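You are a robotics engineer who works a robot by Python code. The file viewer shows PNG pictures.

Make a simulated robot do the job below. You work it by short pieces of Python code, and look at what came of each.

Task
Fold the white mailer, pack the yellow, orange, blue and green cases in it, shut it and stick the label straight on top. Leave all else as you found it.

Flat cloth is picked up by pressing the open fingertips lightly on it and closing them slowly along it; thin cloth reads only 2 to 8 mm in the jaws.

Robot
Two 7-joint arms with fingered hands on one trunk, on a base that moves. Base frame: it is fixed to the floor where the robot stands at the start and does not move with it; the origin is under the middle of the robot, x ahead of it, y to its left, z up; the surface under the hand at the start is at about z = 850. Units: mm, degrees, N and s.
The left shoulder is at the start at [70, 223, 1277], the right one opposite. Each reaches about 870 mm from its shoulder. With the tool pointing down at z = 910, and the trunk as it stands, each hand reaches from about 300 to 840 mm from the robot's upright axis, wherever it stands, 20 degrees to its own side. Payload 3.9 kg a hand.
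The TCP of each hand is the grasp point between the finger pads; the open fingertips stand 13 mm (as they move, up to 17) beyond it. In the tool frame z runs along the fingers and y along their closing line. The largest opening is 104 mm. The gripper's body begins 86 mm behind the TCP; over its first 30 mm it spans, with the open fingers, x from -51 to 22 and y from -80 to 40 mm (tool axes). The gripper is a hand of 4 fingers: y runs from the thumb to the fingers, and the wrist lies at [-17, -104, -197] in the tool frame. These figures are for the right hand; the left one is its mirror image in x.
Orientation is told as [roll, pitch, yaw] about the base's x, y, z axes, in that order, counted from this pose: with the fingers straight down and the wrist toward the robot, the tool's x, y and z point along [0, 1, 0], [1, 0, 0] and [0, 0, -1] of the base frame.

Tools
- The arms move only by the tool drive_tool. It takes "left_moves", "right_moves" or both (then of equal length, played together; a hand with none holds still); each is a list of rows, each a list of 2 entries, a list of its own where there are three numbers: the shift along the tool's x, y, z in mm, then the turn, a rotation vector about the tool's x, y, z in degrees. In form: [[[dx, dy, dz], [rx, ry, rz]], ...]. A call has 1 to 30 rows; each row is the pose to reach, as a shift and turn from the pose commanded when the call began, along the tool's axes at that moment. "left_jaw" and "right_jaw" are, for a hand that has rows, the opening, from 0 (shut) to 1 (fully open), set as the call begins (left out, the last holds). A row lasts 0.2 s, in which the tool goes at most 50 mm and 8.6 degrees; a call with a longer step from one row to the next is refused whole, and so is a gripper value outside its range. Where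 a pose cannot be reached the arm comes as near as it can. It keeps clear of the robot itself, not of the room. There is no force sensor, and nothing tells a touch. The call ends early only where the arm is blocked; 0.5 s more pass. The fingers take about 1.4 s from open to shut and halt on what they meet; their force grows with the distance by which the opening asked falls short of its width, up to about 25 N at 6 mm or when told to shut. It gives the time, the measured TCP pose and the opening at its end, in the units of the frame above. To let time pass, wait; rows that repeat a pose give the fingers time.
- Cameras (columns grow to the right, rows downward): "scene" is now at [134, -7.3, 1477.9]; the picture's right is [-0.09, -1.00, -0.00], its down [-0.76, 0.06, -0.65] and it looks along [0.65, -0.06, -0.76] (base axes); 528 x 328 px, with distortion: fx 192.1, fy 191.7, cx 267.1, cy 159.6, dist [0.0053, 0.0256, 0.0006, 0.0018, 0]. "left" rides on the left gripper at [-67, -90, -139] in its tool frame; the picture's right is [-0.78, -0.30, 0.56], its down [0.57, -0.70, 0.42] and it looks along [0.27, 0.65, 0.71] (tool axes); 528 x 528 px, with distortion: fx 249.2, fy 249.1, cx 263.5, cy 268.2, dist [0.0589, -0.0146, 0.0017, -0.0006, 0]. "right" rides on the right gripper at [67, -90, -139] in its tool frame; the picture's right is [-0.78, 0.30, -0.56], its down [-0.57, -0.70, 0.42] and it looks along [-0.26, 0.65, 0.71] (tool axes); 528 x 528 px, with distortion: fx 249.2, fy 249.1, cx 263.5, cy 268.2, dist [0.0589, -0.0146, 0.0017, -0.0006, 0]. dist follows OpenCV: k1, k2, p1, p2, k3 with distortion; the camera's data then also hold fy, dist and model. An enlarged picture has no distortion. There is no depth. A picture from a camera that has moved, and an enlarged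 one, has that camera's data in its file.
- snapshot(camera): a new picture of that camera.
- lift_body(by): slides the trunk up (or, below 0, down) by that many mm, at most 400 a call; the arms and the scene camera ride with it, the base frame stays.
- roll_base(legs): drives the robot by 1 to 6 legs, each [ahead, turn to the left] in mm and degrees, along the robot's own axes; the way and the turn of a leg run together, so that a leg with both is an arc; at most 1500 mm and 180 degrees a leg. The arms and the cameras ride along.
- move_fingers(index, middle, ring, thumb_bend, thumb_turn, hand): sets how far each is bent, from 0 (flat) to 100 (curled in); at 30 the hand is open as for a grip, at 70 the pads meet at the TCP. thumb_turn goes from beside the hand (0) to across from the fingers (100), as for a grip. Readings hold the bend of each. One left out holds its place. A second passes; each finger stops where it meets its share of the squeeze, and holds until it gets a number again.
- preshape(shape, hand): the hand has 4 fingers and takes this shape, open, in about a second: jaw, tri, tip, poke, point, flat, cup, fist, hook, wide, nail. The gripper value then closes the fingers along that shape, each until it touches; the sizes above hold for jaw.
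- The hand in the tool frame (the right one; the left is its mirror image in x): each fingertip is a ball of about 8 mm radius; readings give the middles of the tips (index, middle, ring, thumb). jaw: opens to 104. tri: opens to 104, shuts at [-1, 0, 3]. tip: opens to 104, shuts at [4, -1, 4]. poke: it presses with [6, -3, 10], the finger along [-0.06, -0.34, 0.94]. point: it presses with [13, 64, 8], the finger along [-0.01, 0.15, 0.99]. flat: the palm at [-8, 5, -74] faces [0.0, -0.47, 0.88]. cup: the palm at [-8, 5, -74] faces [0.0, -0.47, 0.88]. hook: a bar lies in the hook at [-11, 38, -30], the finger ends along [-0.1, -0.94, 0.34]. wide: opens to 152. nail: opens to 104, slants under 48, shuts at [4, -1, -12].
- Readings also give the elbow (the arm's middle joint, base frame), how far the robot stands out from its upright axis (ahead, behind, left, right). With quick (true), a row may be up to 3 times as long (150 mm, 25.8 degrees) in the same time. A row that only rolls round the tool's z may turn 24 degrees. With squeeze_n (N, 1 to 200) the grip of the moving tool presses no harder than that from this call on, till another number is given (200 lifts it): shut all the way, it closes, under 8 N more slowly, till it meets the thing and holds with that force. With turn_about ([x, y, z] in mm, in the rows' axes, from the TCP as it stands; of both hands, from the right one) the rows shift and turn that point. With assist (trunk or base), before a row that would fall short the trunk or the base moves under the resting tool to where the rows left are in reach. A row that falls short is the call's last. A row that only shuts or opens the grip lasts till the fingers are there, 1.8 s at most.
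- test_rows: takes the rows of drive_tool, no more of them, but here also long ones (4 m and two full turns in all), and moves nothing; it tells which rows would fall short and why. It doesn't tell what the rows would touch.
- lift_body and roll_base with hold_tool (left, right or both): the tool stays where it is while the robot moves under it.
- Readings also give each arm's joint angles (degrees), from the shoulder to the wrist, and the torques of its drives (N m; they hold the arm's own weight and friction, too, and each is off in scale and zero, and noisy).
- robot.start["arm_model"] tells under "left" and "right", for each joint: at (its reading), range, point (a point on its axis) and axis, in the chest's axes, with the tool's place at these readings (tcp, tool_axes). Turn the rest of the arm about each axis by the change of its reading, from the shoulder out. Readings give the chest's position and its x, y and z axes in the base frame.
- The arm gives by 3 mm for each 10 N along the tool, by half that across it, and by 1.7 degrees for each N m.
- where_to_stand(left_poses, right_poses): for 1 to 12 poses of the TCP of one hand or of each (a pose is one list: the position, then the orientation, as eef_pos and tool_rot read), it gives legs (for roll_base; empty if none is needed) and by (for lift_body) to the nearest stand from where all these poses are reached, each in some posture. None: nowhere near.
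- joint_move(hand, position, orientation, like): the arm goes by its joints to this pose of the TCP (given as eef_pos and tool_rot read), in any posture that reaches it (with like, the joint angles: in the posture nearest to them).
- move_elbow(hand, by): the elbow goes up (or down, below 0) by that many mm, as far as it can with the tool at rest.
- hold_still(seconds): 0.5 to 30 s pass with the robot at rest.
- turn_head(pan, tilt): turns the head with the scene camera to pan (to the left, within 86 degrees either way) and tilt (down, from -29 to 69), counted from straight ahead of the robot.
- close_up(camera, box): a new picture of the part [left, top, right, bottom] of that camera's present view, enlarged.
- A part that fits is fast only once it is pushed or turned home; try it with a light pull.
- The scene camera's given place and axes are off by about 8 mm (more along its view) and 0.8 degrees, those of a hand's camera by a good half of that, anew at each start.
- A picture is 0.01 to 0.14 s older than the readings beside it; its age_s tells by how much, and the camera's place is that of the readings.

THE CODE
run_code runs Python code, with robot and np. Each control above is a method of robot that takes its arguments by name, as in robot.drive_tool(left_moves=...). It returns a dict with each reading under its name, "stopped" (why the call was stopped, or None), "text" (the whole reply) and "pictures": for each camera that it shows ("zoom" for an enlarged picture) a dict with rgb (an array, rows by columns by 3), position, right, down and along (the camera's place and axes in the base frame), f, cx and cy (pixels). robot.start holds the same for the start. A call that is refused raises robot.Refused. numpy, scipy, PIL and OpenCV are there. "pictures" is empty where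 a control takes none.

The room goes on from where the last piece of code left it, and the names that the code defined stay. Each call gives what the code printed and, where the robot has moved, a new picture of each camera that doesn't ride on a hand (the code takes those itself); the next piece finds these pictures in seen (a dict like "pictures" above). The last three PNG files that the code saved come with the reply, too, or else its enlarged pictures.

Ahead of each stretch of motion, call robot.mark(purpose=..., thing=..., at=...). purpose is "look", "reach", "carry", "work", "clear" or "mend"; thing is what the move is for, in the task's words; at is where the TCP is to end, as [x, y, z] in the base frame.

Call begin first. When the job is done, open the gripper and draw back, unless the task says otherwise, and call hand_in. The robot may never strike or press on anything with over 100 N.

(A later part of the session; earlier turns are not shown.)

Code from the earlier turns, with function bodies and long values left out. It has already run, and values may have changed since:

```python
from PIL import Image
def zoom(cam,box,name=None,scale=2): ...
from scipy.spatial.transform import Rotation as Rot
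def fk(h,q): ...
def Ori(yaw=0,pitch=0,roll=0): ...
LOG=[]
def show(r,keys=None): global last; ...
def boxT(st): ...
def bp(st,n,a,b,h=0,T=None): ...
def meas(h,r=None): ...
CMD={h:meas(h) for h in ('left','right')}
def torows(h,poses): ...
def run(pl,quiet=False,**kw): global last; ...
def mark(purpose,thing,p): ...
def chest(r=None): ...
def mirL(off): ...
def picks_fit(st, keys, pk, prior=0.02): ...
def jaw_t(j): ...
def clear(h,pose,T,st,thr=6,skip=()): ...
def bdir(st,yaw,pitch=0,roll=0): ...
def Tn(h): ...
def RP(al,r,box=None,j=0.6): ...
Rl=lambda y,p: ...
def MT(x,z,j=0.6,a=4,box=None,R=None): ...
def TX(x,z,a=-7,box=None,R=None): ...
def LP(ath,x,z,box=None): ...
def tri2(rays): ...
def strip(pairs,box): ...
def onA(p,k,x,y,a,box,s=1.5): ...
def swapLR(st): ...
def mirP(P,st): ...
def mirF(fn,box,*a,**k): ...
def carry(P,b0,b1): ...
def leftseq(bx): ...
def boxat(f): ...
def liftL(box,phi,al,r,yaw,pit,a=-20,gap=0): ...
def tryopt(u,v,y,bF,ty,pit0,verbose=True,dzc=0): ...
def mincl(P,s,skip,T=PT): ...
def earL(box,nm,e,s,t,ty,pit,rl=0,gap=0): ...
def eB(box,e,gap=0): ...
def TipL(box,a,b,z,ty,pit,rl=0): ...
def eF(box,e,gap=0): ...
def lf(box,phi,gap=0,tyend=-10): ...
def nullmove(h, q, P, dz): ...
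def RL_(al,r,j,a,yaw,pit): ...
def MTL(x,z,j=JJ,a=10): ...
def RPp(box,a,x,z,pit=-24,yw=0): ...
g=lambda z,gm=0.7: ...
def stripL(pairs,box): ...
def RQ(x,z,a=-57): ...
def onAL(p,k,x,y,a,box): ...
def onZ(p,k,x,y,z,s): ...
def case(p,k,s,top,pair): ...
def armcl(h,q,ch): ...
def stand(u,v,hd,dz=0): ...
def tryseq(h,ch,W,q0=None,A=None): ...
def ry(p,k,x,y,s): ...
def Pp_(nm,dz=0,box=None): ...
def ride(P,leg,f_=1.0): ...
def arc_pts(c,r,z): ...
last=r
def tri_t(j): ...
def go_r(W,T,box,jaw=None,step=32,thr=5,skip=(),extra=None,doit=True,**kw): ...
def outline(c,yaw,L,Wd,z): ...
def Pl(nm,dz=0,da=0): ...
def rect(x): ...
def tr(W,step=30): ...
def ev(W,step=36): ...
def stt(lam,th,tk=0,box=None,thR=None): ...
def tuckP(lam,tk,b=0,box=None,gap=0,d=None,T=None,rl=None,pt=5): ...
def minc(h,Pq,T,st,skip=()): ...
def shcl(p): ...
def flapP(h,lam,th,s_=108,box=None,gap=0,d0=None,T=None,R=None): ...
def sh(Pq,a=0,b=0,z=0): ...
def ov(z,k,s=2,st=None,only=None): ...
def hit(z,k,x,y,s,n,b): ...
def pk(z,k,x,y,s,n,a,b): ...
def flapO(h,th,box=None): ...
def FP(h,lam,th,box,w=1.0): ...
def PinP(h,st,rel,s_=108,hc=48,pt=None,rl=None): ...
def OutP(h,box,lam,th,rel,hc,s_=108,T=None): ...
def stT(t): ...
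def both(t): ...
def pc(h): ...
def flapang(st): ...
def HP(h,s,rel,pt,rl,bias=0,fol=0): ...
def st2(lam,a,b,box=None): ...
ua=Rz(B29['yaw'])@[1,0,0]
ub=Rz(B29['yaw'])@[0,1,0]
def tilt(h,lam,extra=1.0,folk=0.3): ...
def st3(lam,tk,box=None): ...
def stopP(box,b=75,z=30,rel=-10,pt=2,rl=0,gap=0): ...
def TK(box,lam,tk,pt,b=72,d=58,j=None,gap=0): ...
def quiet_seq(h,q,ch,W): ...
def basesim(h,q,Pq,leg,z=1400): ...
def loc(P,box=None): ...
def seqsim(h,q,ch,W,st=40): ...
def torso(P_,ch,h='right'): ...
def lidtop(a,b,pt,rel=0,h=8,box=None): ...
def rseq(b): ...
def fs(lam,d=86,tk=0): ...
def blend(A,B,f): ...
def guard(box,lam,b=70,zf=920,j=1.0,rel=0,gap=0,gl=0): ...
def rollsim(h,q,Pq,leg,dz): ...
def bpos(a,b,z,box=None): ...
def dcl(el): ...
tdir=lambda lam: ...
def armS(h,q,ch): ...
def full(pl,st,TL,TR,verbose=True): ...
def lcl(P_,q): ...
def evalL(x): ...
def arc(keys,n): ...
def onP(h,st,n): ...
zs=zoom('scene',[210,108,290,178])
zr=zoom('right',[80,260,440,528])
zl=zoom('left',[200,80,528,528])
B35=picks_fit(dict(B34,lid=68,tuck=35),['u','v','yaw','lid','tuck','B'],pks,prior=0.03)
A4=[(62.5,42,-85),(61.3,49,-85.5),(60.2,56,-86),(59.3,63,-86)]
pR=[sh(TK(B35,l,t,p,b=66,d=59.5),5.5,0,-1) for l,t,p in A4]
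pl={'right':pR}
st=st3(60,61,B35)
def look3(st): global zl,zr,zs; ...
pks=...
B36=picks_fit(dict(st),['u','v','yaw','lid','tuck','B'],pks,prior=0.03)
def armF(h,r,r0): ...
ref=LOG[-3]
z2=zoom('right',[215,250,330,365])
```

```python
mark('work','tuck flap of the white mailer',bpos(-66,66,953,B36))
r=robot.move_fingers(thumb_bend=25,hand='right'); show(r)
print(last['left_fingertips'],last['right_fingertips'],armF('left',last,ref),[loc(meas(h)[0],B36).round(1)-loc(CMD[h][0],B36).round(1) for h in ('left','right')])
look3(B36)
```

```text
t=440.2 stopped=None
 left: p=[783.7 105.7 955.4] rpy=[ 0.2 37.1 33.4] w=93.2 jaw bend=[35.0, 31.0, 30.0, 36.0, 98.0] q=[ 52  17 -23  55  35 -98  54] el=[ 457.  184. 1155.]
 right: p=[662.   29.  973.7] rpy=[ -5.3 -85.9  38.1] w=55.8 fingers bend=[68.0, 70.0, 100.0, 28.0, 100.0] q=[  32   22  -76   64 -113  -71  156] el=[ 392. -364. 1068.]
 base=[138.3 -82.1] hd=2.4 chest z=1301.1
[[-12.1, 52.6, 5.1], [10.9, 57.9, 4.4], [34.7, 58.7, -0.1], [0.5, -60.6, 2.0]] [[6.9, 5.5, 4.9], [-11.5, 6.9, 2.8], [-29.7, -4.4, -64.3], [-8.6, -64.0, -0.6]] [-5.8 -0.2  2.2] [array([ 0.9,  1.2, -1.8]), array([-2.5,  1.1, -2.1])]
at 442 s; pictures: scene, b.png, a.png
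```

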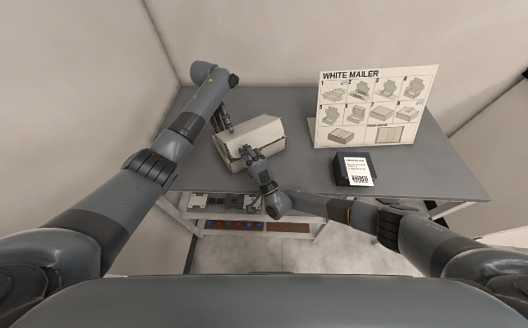

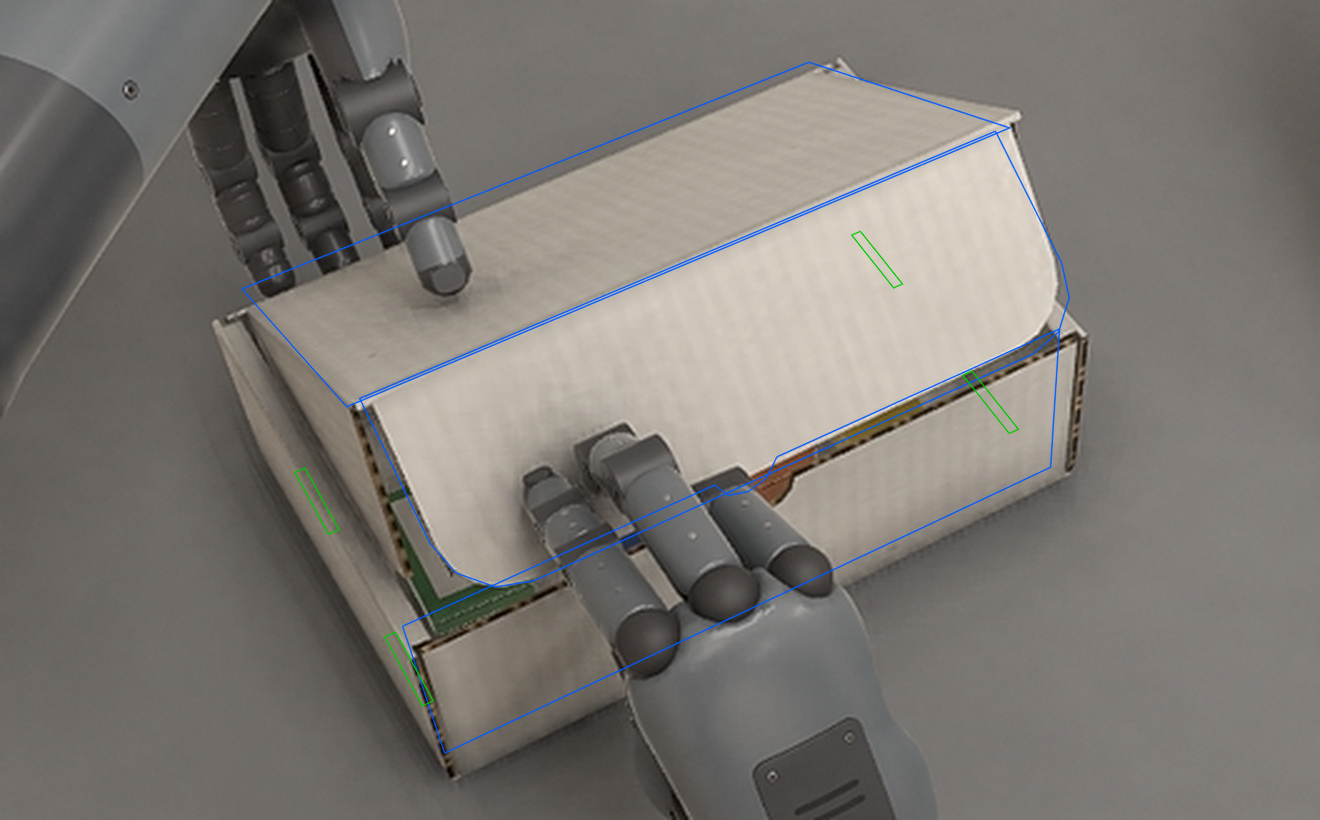

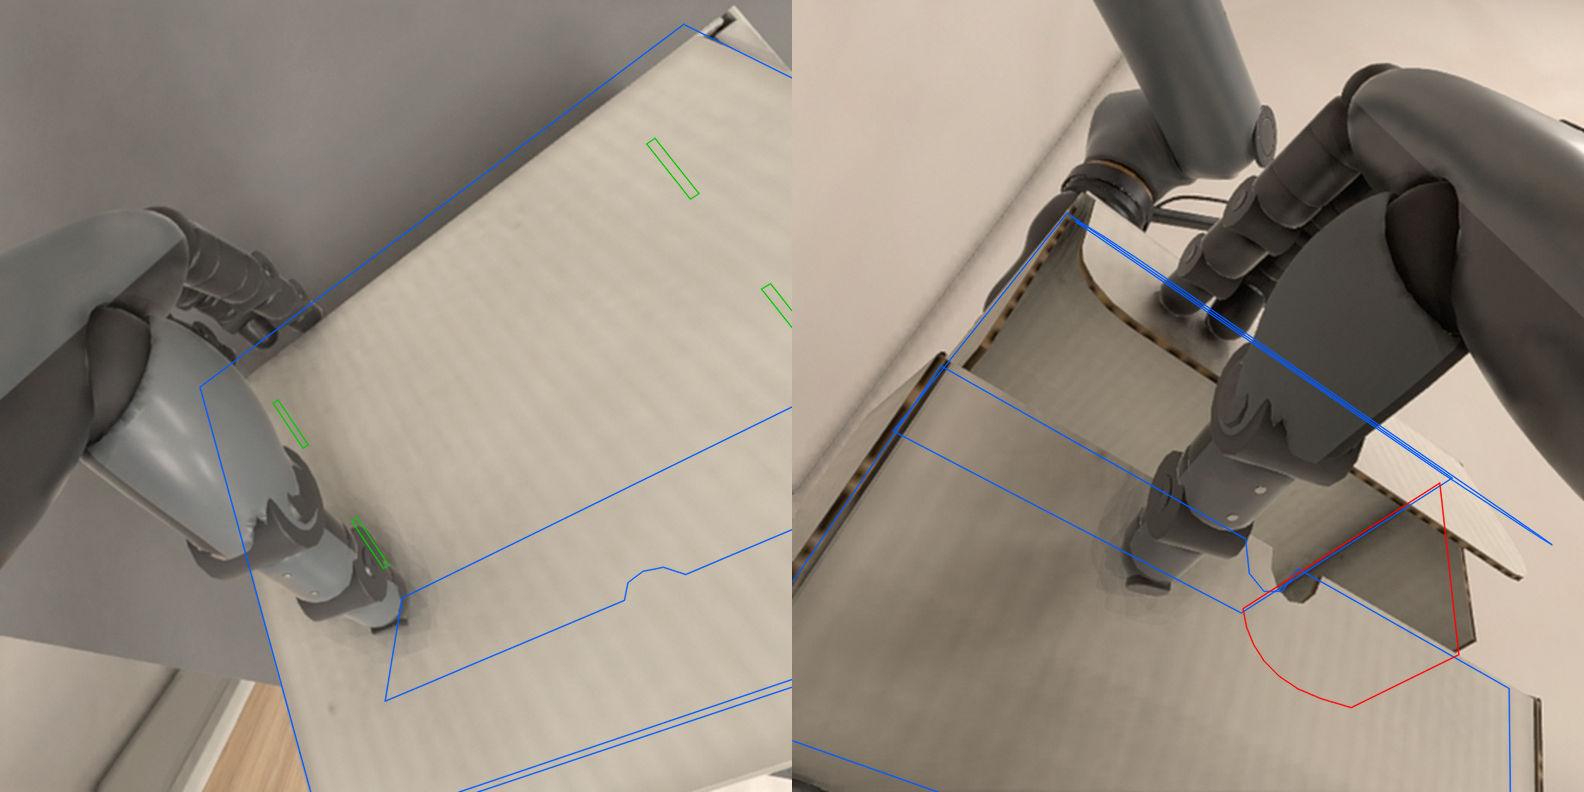

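```python
pks=[pk(zs,'S',371,399,2.5,'lid',310.5,108.5),pk(zs,'S',1019,116,2.5,'lid',310.5,-113),pk(zs,'S',247,311,2.5,'lid',153.5,113),pk(zs,'S',822,71,2.5,'lid',153.5,-113),
 pk(zs,'S',425,649,2.5,'F',-154.2,121),pk(zs,'S',1076,337,2.5,'F',-154.2,-121),pk(zs,'S',456,778,2.5,'base',-80.5,123.3),pk(zs,'S',1072,472,2.5,'base',-80.5,-123.3),
 pk(zs,'S',1042,328,2.5,'tuck',376.5,-97),pk(zs,'S',478,583,2.5,'tuck',376.5,97),
 pk(zr,'R',1088-792,194,1.5,'lid',310.5,111),pk(zr,'R',1462-792,466,1.5,'lid',310.5,-110),pk(zr,'R',950-792,360,1.5,'F',-154.2,121),pk(zr,'R',1533-792,698,1.5,'F',-154.2,-121),
 pk(zr,'R',1272-792,547,1.5,'F',-154.2,11.5),pk(zr,'R',1322-792,576,1.5,'F',-154.2,-11.5),pk(zr,'R',1522-792,578,1.5,'tuck',376.5,-97),pk(zr,'R',1473-792,641,1.5,'dR',282.2,-177.9),
 pk(zl,'L',706,36,1.5,'lid',153.5,-113)]
B37=picks_fit(dict(B36,tuck=78,dR=88),['u','v','yaw','lid','tuck','B'],pks,prior=0.03)
print('lam',B37['lid']+B37['B']-90,loc([B37['u'],B37['v'],0],B36).round(1)); print(onP('right',B37,'tuck').reshape(-1,3)); print(onP('left',B37,'lid').reshape(-1,3)); print(onP('left',B37,'B').reshape(-1,3))
print('tip',loc(bp(B37,'tuck',379.5,0),B37).round(1),'F top',loc(bp(B37,'F',-154.2,0),B37).round(1),'hinge',loc(bp(B37,'lid',153.5,0),B37).round(1))
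Image.fromarray(ov(zs,'S',2.5,B37,only=['lid','tuck','F'])).save('b.png'); Image.fromarray(np.hstack([ov(zl,'L',1.5,B37,only=['lid','tuck','F']),ov(zr,'R',1.5,B37,only=['lid','tuck','F','dR'])])).save('a.png')
```

```text
{'u': 775.8, 'v': 22.5, 'yaw': 33.2, 'lid': 61.0, 'tuck': 82.6, 'B': 87.0} [0.2 0.4 1.8 2.1 0.8 0.9 0.6 1.1 0.5 5.1 2.1 2.6 1.6 0.9 1.4 0.6 0.6 1.5 2.6]
lam 57.97107488717833 [-9.3 -0.8  0. ]
[[358.6  73.6  -7.9]
 [358.7  55.5 -10.6]
 [406.   38.  -58.3]
 [417.7  58.   27.2]]
[[144.   52.6   3.2]
 [138.8  75.4   3. ]
 [137.6  98.8  -1.4]
 [255.   64.8  -9.7]]
[[145.4  52.6  -7.2]
 [143.1  75.4 -11.9]
 [146.4  98.8 -15. ]
 [210.5  64.8  83.6]]
tip [-93.5   0.  957.3] F top [-79.2   0.  928.4] hinge [ 84.6  -0.  927.5]
at 442 s; pictures: b.png, a.png
```

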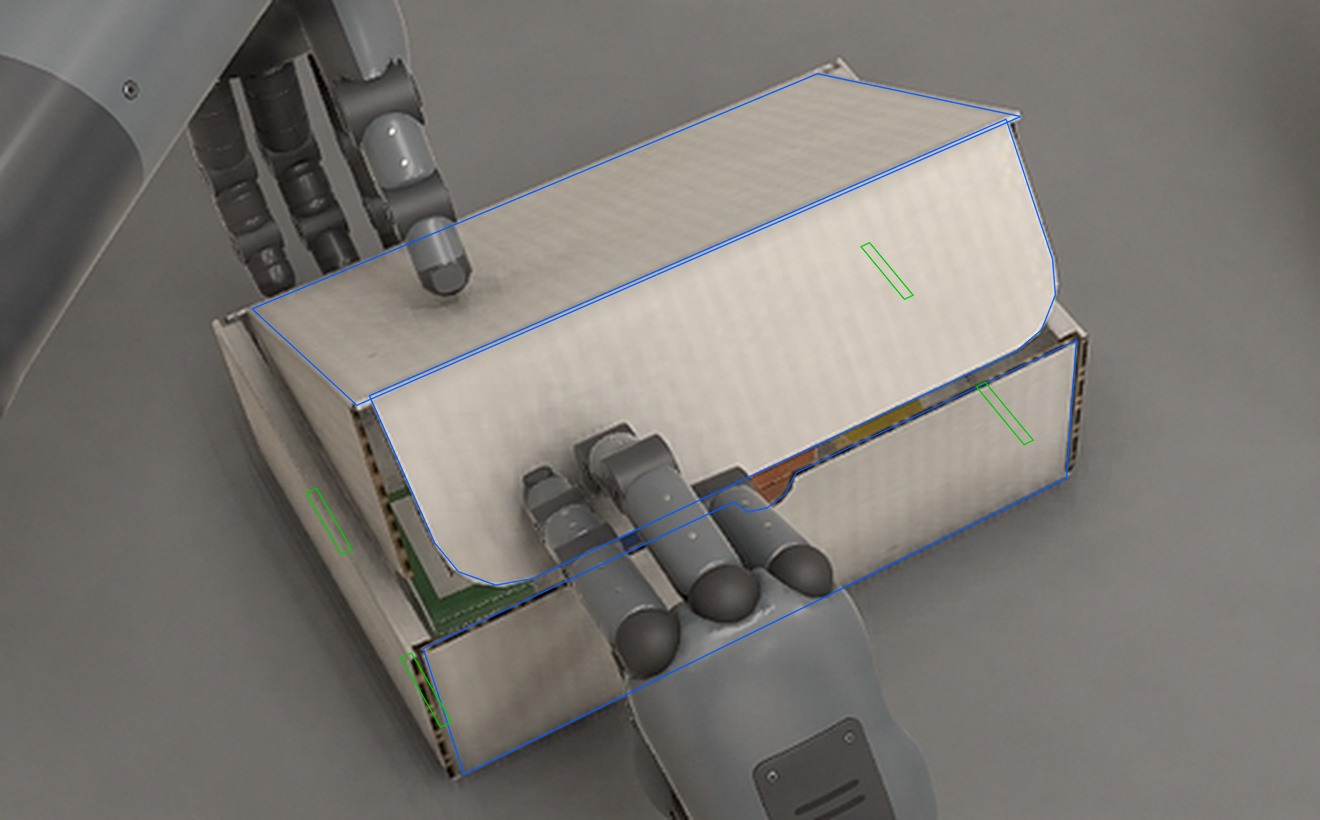

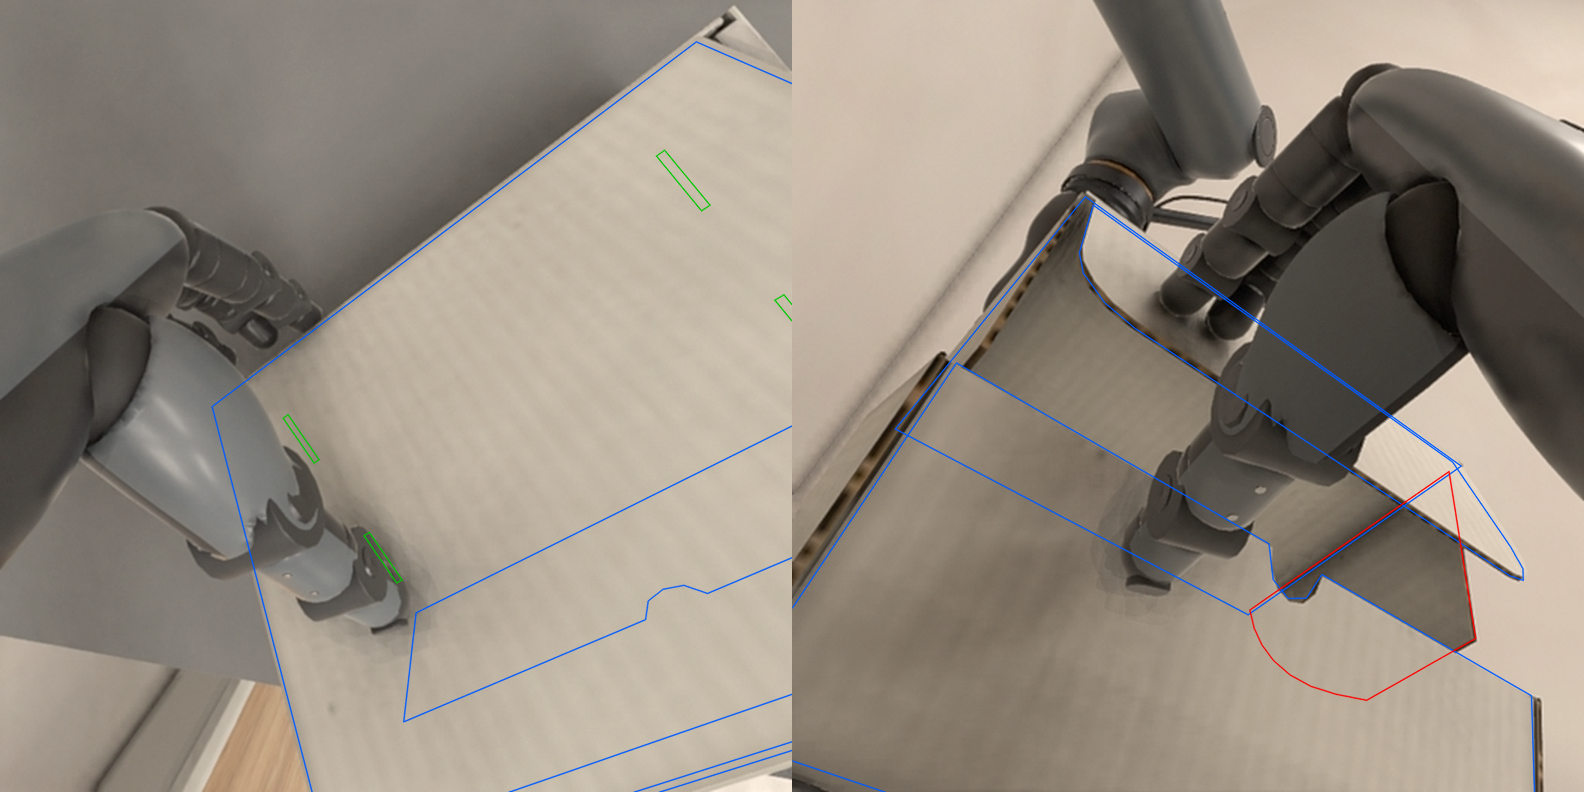

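```python
TRf=np.array(last['right_fingertips']); TLf=mirL(np.array(last['left_fingertips']))
def TF(box,lam,tk,pt,d,b=73.6,h=-8):
    s=st3(lam,tk,box); R=bdir(box,0,pt,0); return (bp(s,'tuck',310+d/s['scale'],b,h)-R@TRf[0],R)
print(loc(meas('right')[0],B37).round(1),loc(CMD['right'][0],B37).round(1),loc(TF(B37,58,82.6,-86,49.3)[0],B37).round(1))
A5=[(58.5,87,-82,48.2),(59.2,93,-77,46.7),(59.9,99,-72,45.2),(60.5,104,-68,44),(61,108,-66,43)]
pR=[sh(TF(B37,*x),2.5+0.5*i,0,1) for i,x in enumerate(A5)]
pl={'right':pR}
full(pl,[st3(x[0],x[1],B37) for x in A5],TLf,TRf)
print([clear('right',P_,TRf,st3(x[0],x[1],B37),20).get('F') for P_,x in zip(pR,A5)],[loc(bp(st3(x[0],x[1],B37),'tuck',379.5,0),B37)[[0,2]].round().tolist() for x in A5])
t=robot.test_rows(right_moves=torows('right',pl['right']))['text']; print(t[:100])
```

```text
[-91.6  67.8 973.7] [-89.1  66.6 975.8] [-91.7  67.7 973.6]
 0 LR th3-idx3:70 | l B:idx3:-3 tb58 q[52, 17, -23, 55, 35, -98, 53] e0 | r tuck:idx3:-3 tb21 q[32, 23, -76, 67, -111, -67, 154] e0 door183
 1 LR th3-idx3:66 | l B:idx3:-3 tb58 q[52, 17, -23, 55, 35, -98, 53] e0 | r tuck:idx3:-3 tb30 q[31, 25, -76, 71, -107, -61, 151] e0 door183
 2 LR th3-idx3:62 | l B:idx3:-3 tb58 q[52, 17, -23, 55, 35, -98, 53] e0 | r tuck:idx3:-4 tb41 q[31, 26, -75, 74, -103, -55, 148] e0 door183
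 3 LR th3-idx3:59 | l B:idx3:-3 tb58 q[52, 17, -23, 55, 35, -98, 53] e0 | r tuck:idx3:-5 tb44 q[31, 27, -74, 77, -99, -51, 144] e0 door184
 4 LR th3-mid2:56 | l B:idx3:-3 tb58 q[52, 16, -23, 55, 34, -98, 53] e0 | r tuck:idx3:-5 tb43 q[31, 27, -73, 78, -97, -49, 142] e0 door184
['th3:7', 'th3:8', 'th3:9', 'th3:10', 'th3:8'] [[-89.0, 953.0], [-83.0, 947.0], [-77.0, 942.0], [-71.0, 938.0], [-66.0, 936.0]]
every row is in reach
right fingertips at the last pose, as now bent (base frame): [[663.0, -156.0,
at 444 s; pictures: scene
```

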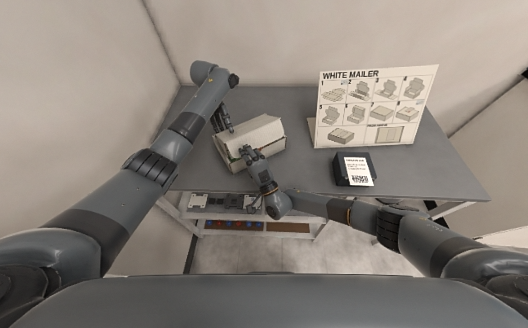

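```python
A5[-1]=(61,107,-65,43); pR[-1]=sh(TF(B37,*A5[-1]),4.5,0,1)
run({'right':pR})
print(last['left_fingertips'],last['right_fingertips'],armF('left',last,ref),[loc(meas(h)[0],B36).round(1)-loc(CMD[h][0],B36).round(1) for h in ('left','right')])
st=st3(61,106,B37); st.update(dL=88,dR=88); look3(st)
```

```text
t=447.5 stopped=None
 left: p=[783.6 104.9 956.7] rpy=[ 0.1 37.1 33.2] w=92.9 jaw bend=[35.0, 30.0, 30.0, 36.0, 98.0] q=[ 52  17 -23  56  35 -98  54] el=[ 457.  184. 1155.]
 right: p=[675.8  38.3 961. ] rpy=[ -0.8 -65.   34. ] w=53.1 fingers bend=[69.0, 70.0, 100.0, 26.0, 100.0] q=[ 30  28 -73  79 -97 -47 141] el=[ 381. -396. 1077.]
 base=[138.3 -82.1] hd=2.4 chest z=1301.0
 dev right [-2.7 -1.4 -1.6] [-0.3 -0.2  0.1]
[[-12.0, 53.7, 3.9], [10.8, 59.4, 4.1], [34.7, 58.7, -0.1], [0.5, -60.6, 2.0]] [[7.2, 3.5, 3.4], [-11.3, 8.9, 3.7], [-29.7, -4.4, -64.3], [-7.9, -62.9, -1.2]] [-4.1  0.3  1.1] [array([ 0.4,  0.6, -0.5]), array([-3. ,  0.4, -1.6])]
at 449 s; pictures: scene, b.png, a.png
```

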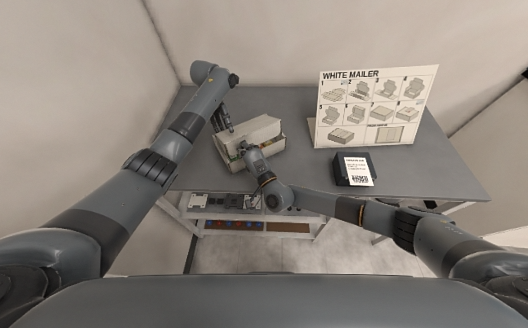

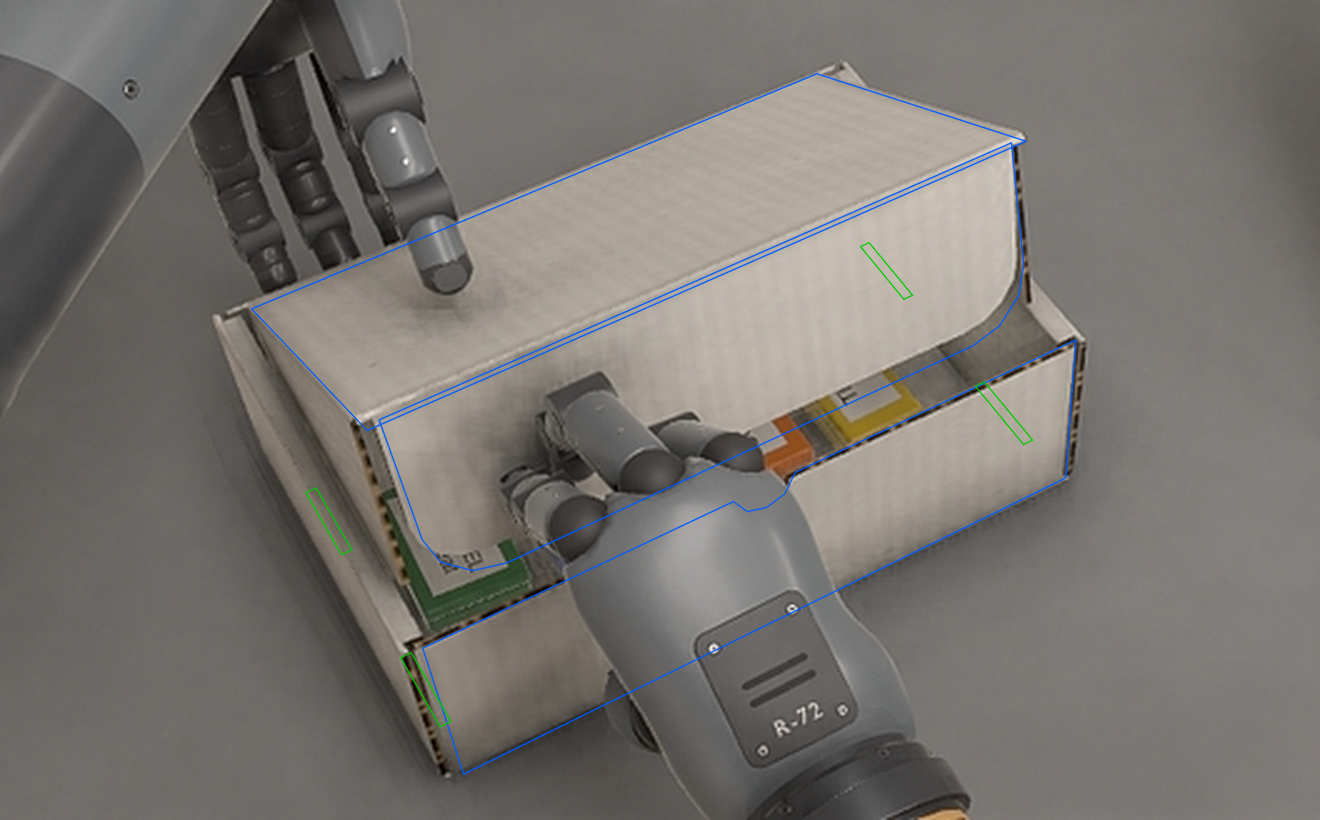

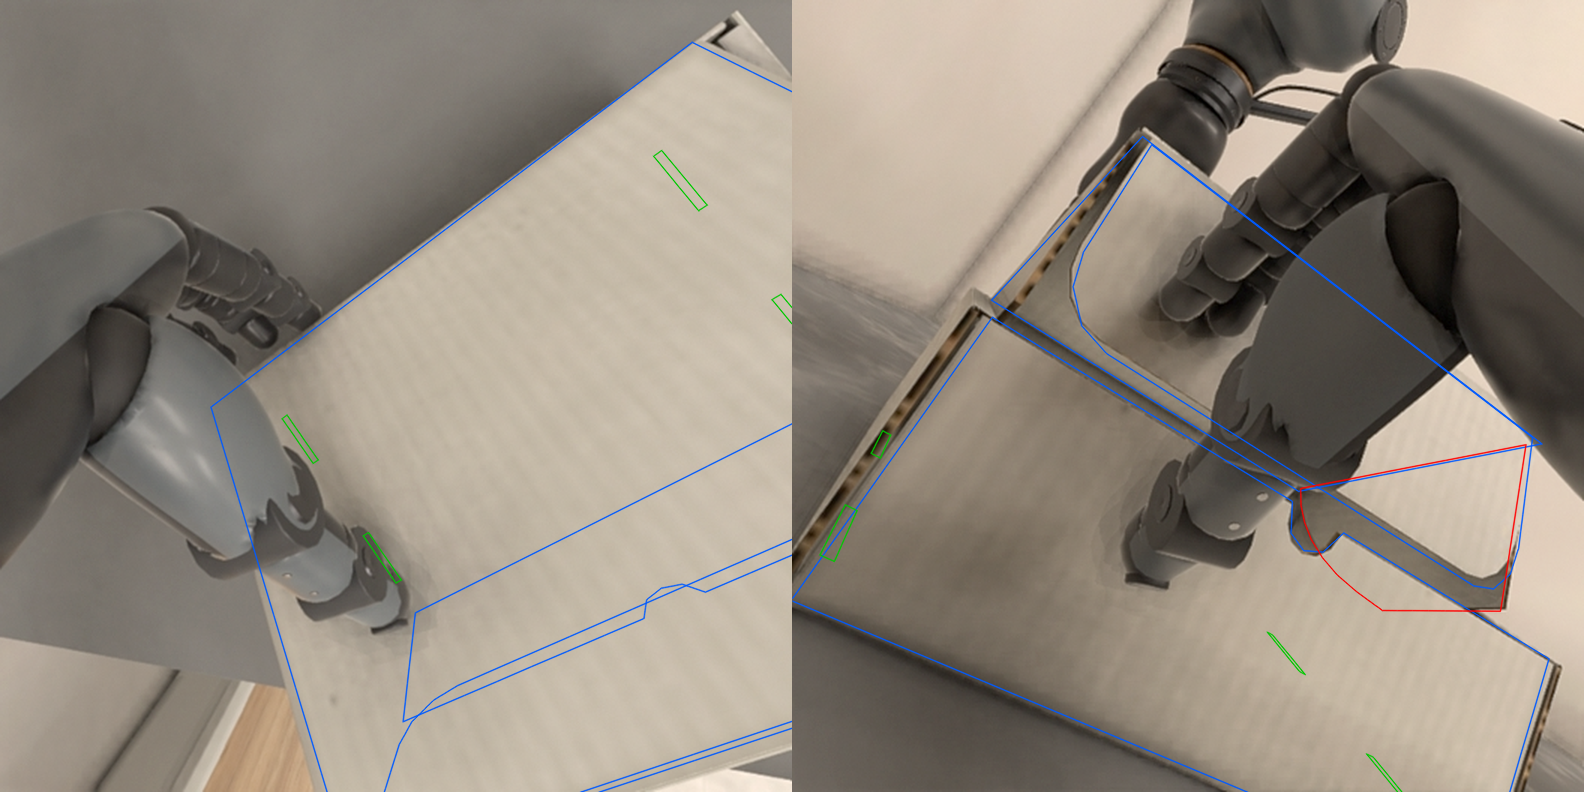

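```python
TRf=np.array(last['right_fingertips']); TLf=mirL(np.array(last['left_fingertips']))
print(onP('right',st3(60,110,B37),'tuck').reshape(-1,3))
Hh=bp(B37,'lid',153.5,0); bax=boxT(B37)['base'][0][:,1]/B37['scale']
L57=CMD['left']
def rotL(lam,da=0):
    Rr=Rot.from_rotvec(-bax*np.radians(lam-57.7)).as_matrix(); return (Hh+Rr@(L57[0]-Hh)+da*ua,Rr@L57[1])
A6=[(62.5,108,-64,42.5),(65,106,-63,42.5),(67.5,104,-62,42.5),(70,101.5,-61,42.5)]
pR=[sh(TF(B37,*x),3,0,1) for x in A6]; e=pR[-1]
pR+=[sh(e,-5,0,0),sh(e,-16,0,2),sh(e,-32,-2,5),sh(e,-48,-6,8),sh(e,-56,-8,10),sh(e,-56,-8,10)]
lamL=[61.5,64.5,67.5,70.5,73,76.5,81,86,90,92.5]
pL=[rotL(l,-min(1.5,0.4*(i+1))) for i,l in enumerate(lamL)]
pl={'left':pL,'right':pR}
tks=[108,106,104,101.5,98,96.5,94,90,87,87]
sts=[st3(min(l,90),t,B37) for l,t in zip([62.5,65,67.5,70]+lamL[4:],tks)]
full(pl,sts,TLf,TRf)
print([clear('right',P_,TRf,s,20).get('F') for P_,s in zip(pR,sts)]); print([clear('left',P_,TLf,s,20).get('lid') for P_,s in zip(pL,sts)])
print(robot.test_rows(left_moves=torows('left',pl['left']),right_moves=torows('right',pl['right']))['text'][:100])
```

```text
[[356.6  74.2 -10.8]
 [351.4  56.   -9.1]
 [346.6  37.9 -77.3]
 [418.6  59.  -32.1]]
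 0 LR th3-mid3:50 | l B:idx3:-2 tb58 q[49, 17, -24, 61, 32, -97, 56] e0 | r tuck:mid3:-6 tb43 q[30, 28, -72, 79, -96, -46, 140] e0 door172
 1 LR th3-mid2:49 | l B:idx3:-2 tb59 q[46, 18, -25, 65, 29, -97, 57] e0 | r tuck:mid3:-6 tb37 q[30, 28, -73, 79, -96, -46, 140] e0 door164
 2 LR th3-mid2:48 | l B:idx3:-2 tb60 q[44, 18, -26, 69, 27, -96, 58] e0 | r tuck:mid3:-6 tb32 q[29, 28, -73, 79, -95, -46, 140] e0 door156
 3 LR th3-mid2:47 | l B:idx3:-2 tb60 q[42, 18, -27, 72, 24, -95, 60] e0 | r tuck:mid3:-6 tb26 q[29, 28, -73, 79, -95, -45, 139] e0 door149
 4 LR th3-mid2:50 | l B:idx3:-2 tb61 q[41, 18, -28, 74, 22, -94, 61] e0 | r tuck:mid3:-3 tb26 q[29, 29, -73, 80, -95, -45, 139] e0 door144
 5 LR th3-mid3:58 | l B:idx3:-2 tb62 q[39, 19, -29, 77, 19, -93, 63] e0 | r tuck:mid3:8 tb28 q[27, 30, -73, 82, -94, -46, 138] e0 door137
 6 LR th3-mid3:70 | l B:idx3:-2 tb63 q[37, 19, -31, 80, 14, -91, 65] e0 | r lid:mid3:23 tb31 q[26, 33, -74, 86, -94, -46, 137] e0 door128
 7 LR th3-mid3:85 | l B:idx3:-2 tb64 q[34, 20, -33, 83, 9, -89, 67] e0 | r F:mid3:39 tb34 q[25, 35, -74, 89, -94, -47, 136] e0 door119
 8 LR th3-mid3:94 | l B:idx3:-2 tb65 q[33, 20, -35, 84, 5, -87, 69] e0 | r F:mid3:47 tb36 q[24, 37, -74, 91, -94, -47, 136] e0 door113
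 9 LR th3-mid3:94 | l lid:th3:-3 tb66 q[32, 20, -36, 85, 3, -86, 71] e0 | r F:mid3:47 tb36 q[24, 37, -74, 91, -94, -47, 136] e0 door110
['th3:11', 'th3:14', 'idx3:14', 'idx3:7', 'idx3:6', 'idx3:11', None, None, None, None]
['idx3:-1', 'idx3:-1', 'idx3:-1', 'idx3:-2', 'idx3:-2', 'idx3:-2', 'idx3:-2', 'idx3:-2', 'idx3:-2', 'th3:-3']
every row is in reach
left fingertips at the last pose, as now bent (base frame): [[818.0, -135.0, 9
at 451 s; pictures: scene
```

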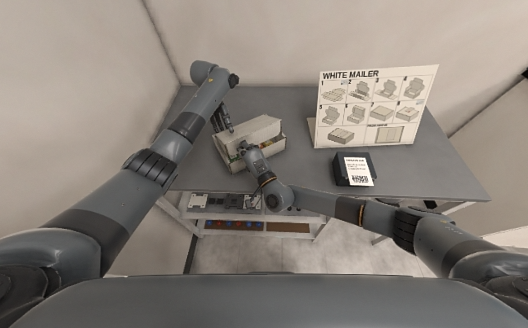

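```python
mark('work','lid of the white mailer',pL[-1][0])
run(pl)
print(last['left_fingertips'],last['right_fingertips'],last['left_joint torques'],[loc(meas(h)[0],B36).round(1)-loc(CMD[h][0],B36).round(1) for h in ('left','right')])
st=st3(90,87,B37); st.update(dL=88,dR=88); look3(st)
```

```text
t=455.1 stopped=None
 left: p=[772.3  97.  933.9] rpy=[ 0.2  3.1 33.1] w=93.7 jaw bend=[30.0, 30.0, 30.0, 40.0, 98.0] q=[ 32  22 -38  86   5 -87  72] el=[ 380.  222. 1085.]
 right: p=[628.4  -1.9 949.8] rpy=[ -0.6 -61.2  33.6] w=53.5 fingers bend=[69.0, 70.0, 100.0, 30.0, 100.0] q=[ 23  36 -73  91 -95 -47 136] el=[ 352. -439. 1079.]
 base=[138.3 -82.1] hd=2.4 chest z=1299.9
 dev left [-0.8 -0.3  1. ] [-0.2  0.5  0. ]
 dev right [-1.7 -0.  -1.2] [-0.1 -0.3 -0.1]
[[-12.2, 58.1, 3.1], [10.8, 59.4, 4.1], [34.7, 58.7, -0.1], [0.5, -57.9, 0.9]] [[7.3, 2.7, 4.6], [-11.3, 8.9, 3.7], [-29.7, -4.4, -64.3], [-7.9, -62.9, -1.2]] [14.65, 3.1, 4.62, 5.49, -1.24, 0.28, 0.06] [array([-0.9,  0.2,  1. ]), array([-1.4,  0.9, -1.2])]
at 457 s; pictures: scene, b.png, a.png
```

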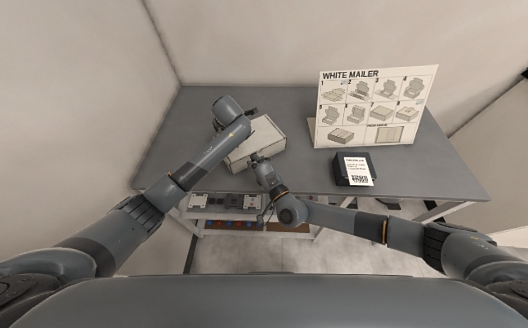

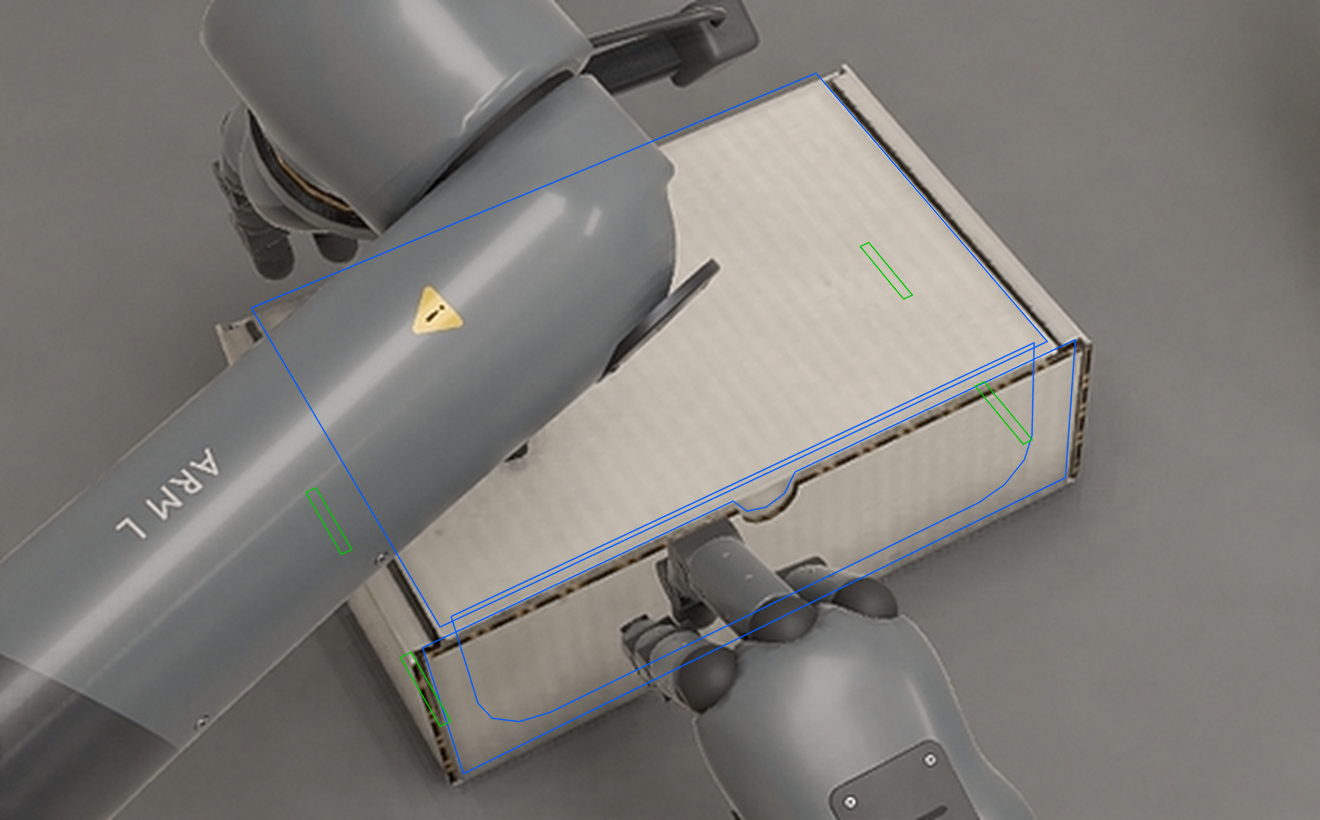

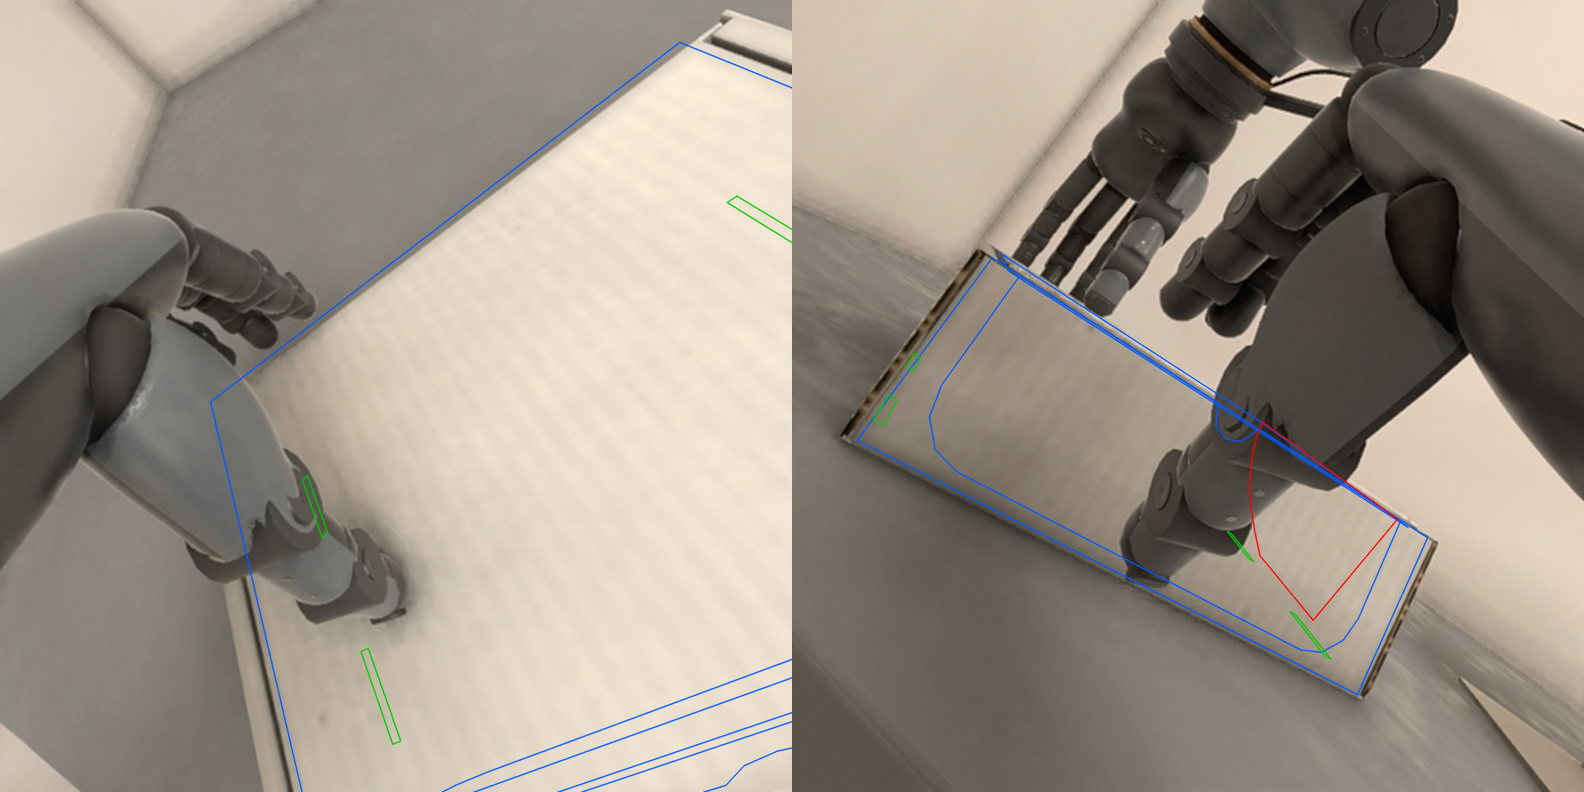

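```python
za=zoom('right',[150,285,220,355]); zb=zoom('right',[375,385,445,455]); zc=zoom('scene',[262,108,292,148]); 
Image.fromarray(np.hstack([ov(za,'R',1.5),ov(zb,'R',1.5)])).save('a.png'); Image.fromarray(ov(zc,'S',2.5)).save('b.png')
```

```text
at 460 s; pictures: a.png, b.png
```

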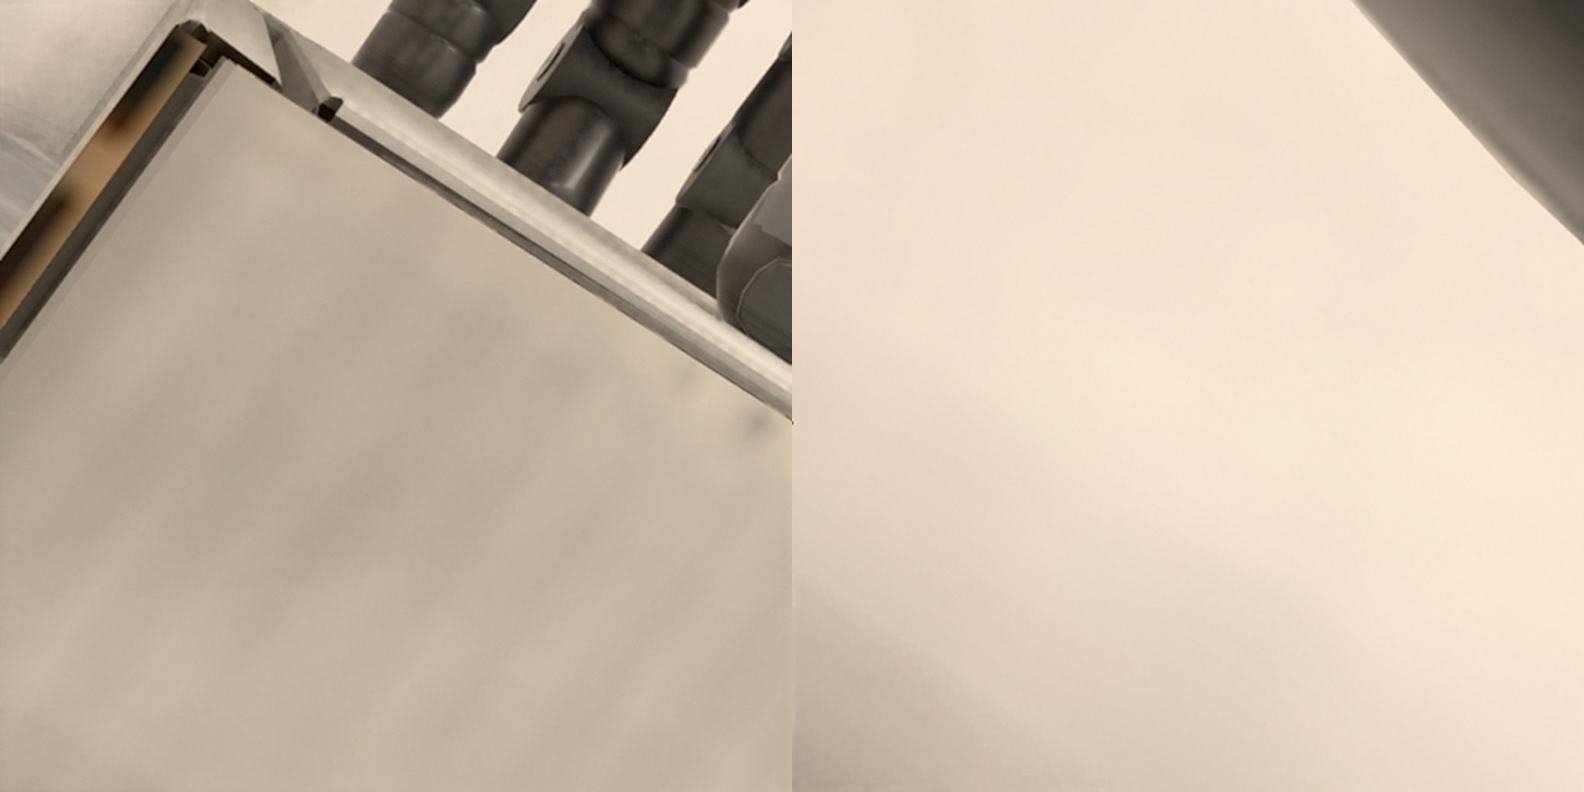

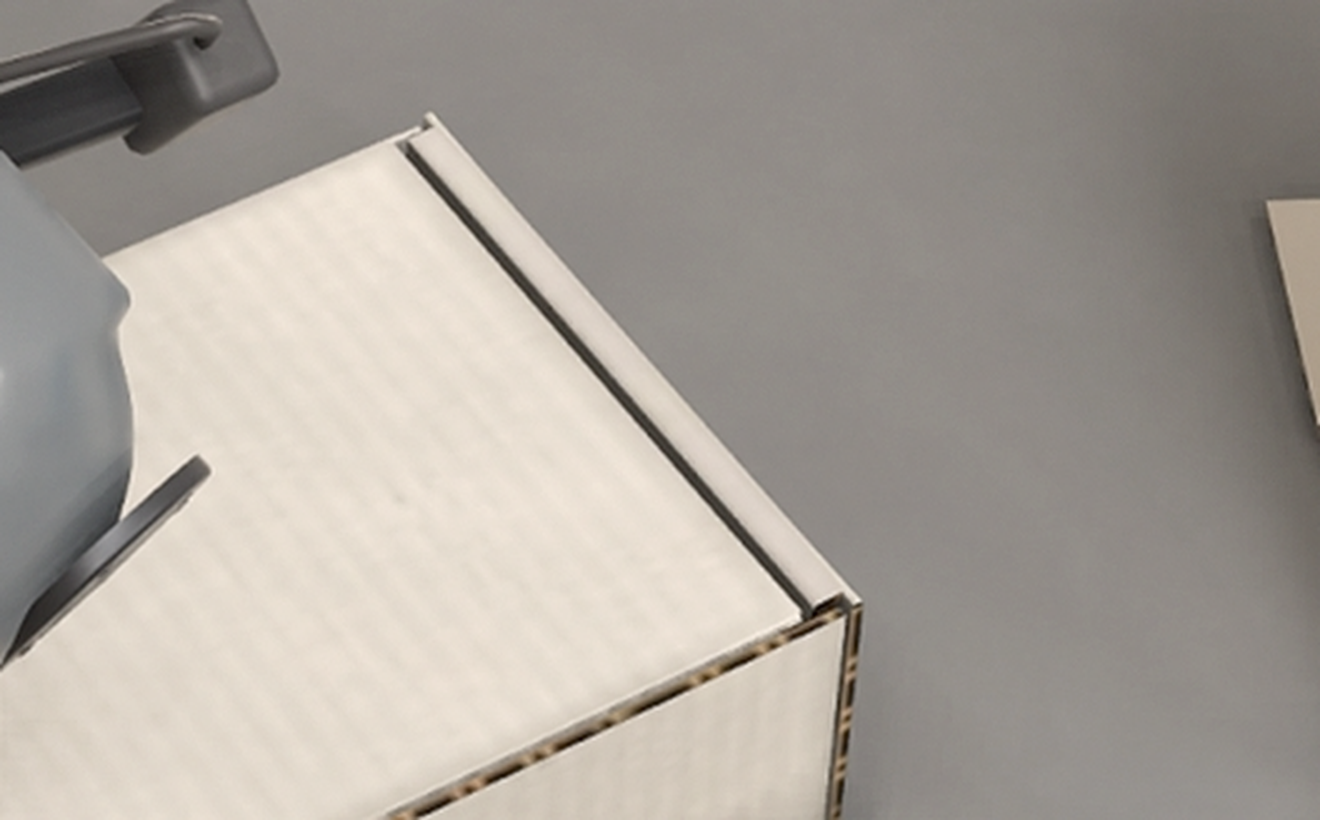

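```python
zd=zoom('scene',[325,145,390,195]); ze=zoom('scene',[315,115,410,152])
Image.fromarray(np.hstack([ov(zd,'S',1.5),ov(ze,'S',1.5)])).save('a.png')
qR=np.array(last['right_joint angles']); ch=chest()
for pt in (-65,-75,-85):
    R_=Ori(0,pt,0); P0=(np.array([578,-375.5,928.]),R_); Pp=(P0[0]+[-45,0,4],R_)
    W=[Pp,P0,(P0[0]+[-15,0,55],R_),(bpos(-48,0,990,B37),bdir(B37,0,-70,0)),(bpos(-48,0,957,B37),bdir(B37,0,-70,0))]
    o=seqsim('right',qR,ch,W); print(pt)
    for x,w in zip(o,W): print('   ',x[0].round().astype(int).tolist(),x[1].round().astype(int).tolist(),round(x[2]),torso(w,ch))
```

```text
-65
    [-7, 74, -67, 102, -93, -84, 153] [217, -575, 1195] 0 [ 158. -316.]
    [-2, 72, -65, 98, -91, -79, 154] [233, -569, 1182] 0 [ 203. -317.]
    [-6, 81, -63, 111, -88, -80, 150] [226, -586, 1230] 0 [ 188. -317.]
    [35, 33, -70, 75, -102, -48, 154] [408, -410, 1101] 0 [419. -73.]
    [36, 30, -73, 68, -105, -51, 158] [409, -395, 1095] 0 [419. -73.]
-75
    [-5, 68, -67, 93, -99, -92, 156] [221, -561, 1164] 0 [ 164. -316.]
    [-1, 65, -66, 89, -97, -88, 157] [238, -554, 1154] 0 [ 209. -318.]
    [-4, 75, -64, 103, -95, -88, 153] [230, -576, 1198] 0 [ 194. -317.]
    [36, 33, -71, 75, -101, -48, 153] [409, -410, 1102] 0 [419. -73.]
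    [36, 30, -73, 68, -104, -52, 158] [410, -395, 1096] 0 [419. -73.]
-85
    [-3, 61, -67, 84, -104, -100, 159] [227, -543, 1135] 0 [ 176. -316.]
    [2, 58, -66, 79, -102, -96, 161] [247, -535, 1126] 0 [ 221. -318.]
    [-1, 68, -65, 94, -101, -96, 156] [236, -562, 1167] 0 [ 206. -318.]
    [36, 33, -72, 75, -101, -49, 153] [410, -410, 1103] 0 [419. -73.]
    [36, 30, -74, 68, -104, -52, 158] [411, -395, 1096] 0 [419. -73.]
at 462 s; pictures: a.png
```

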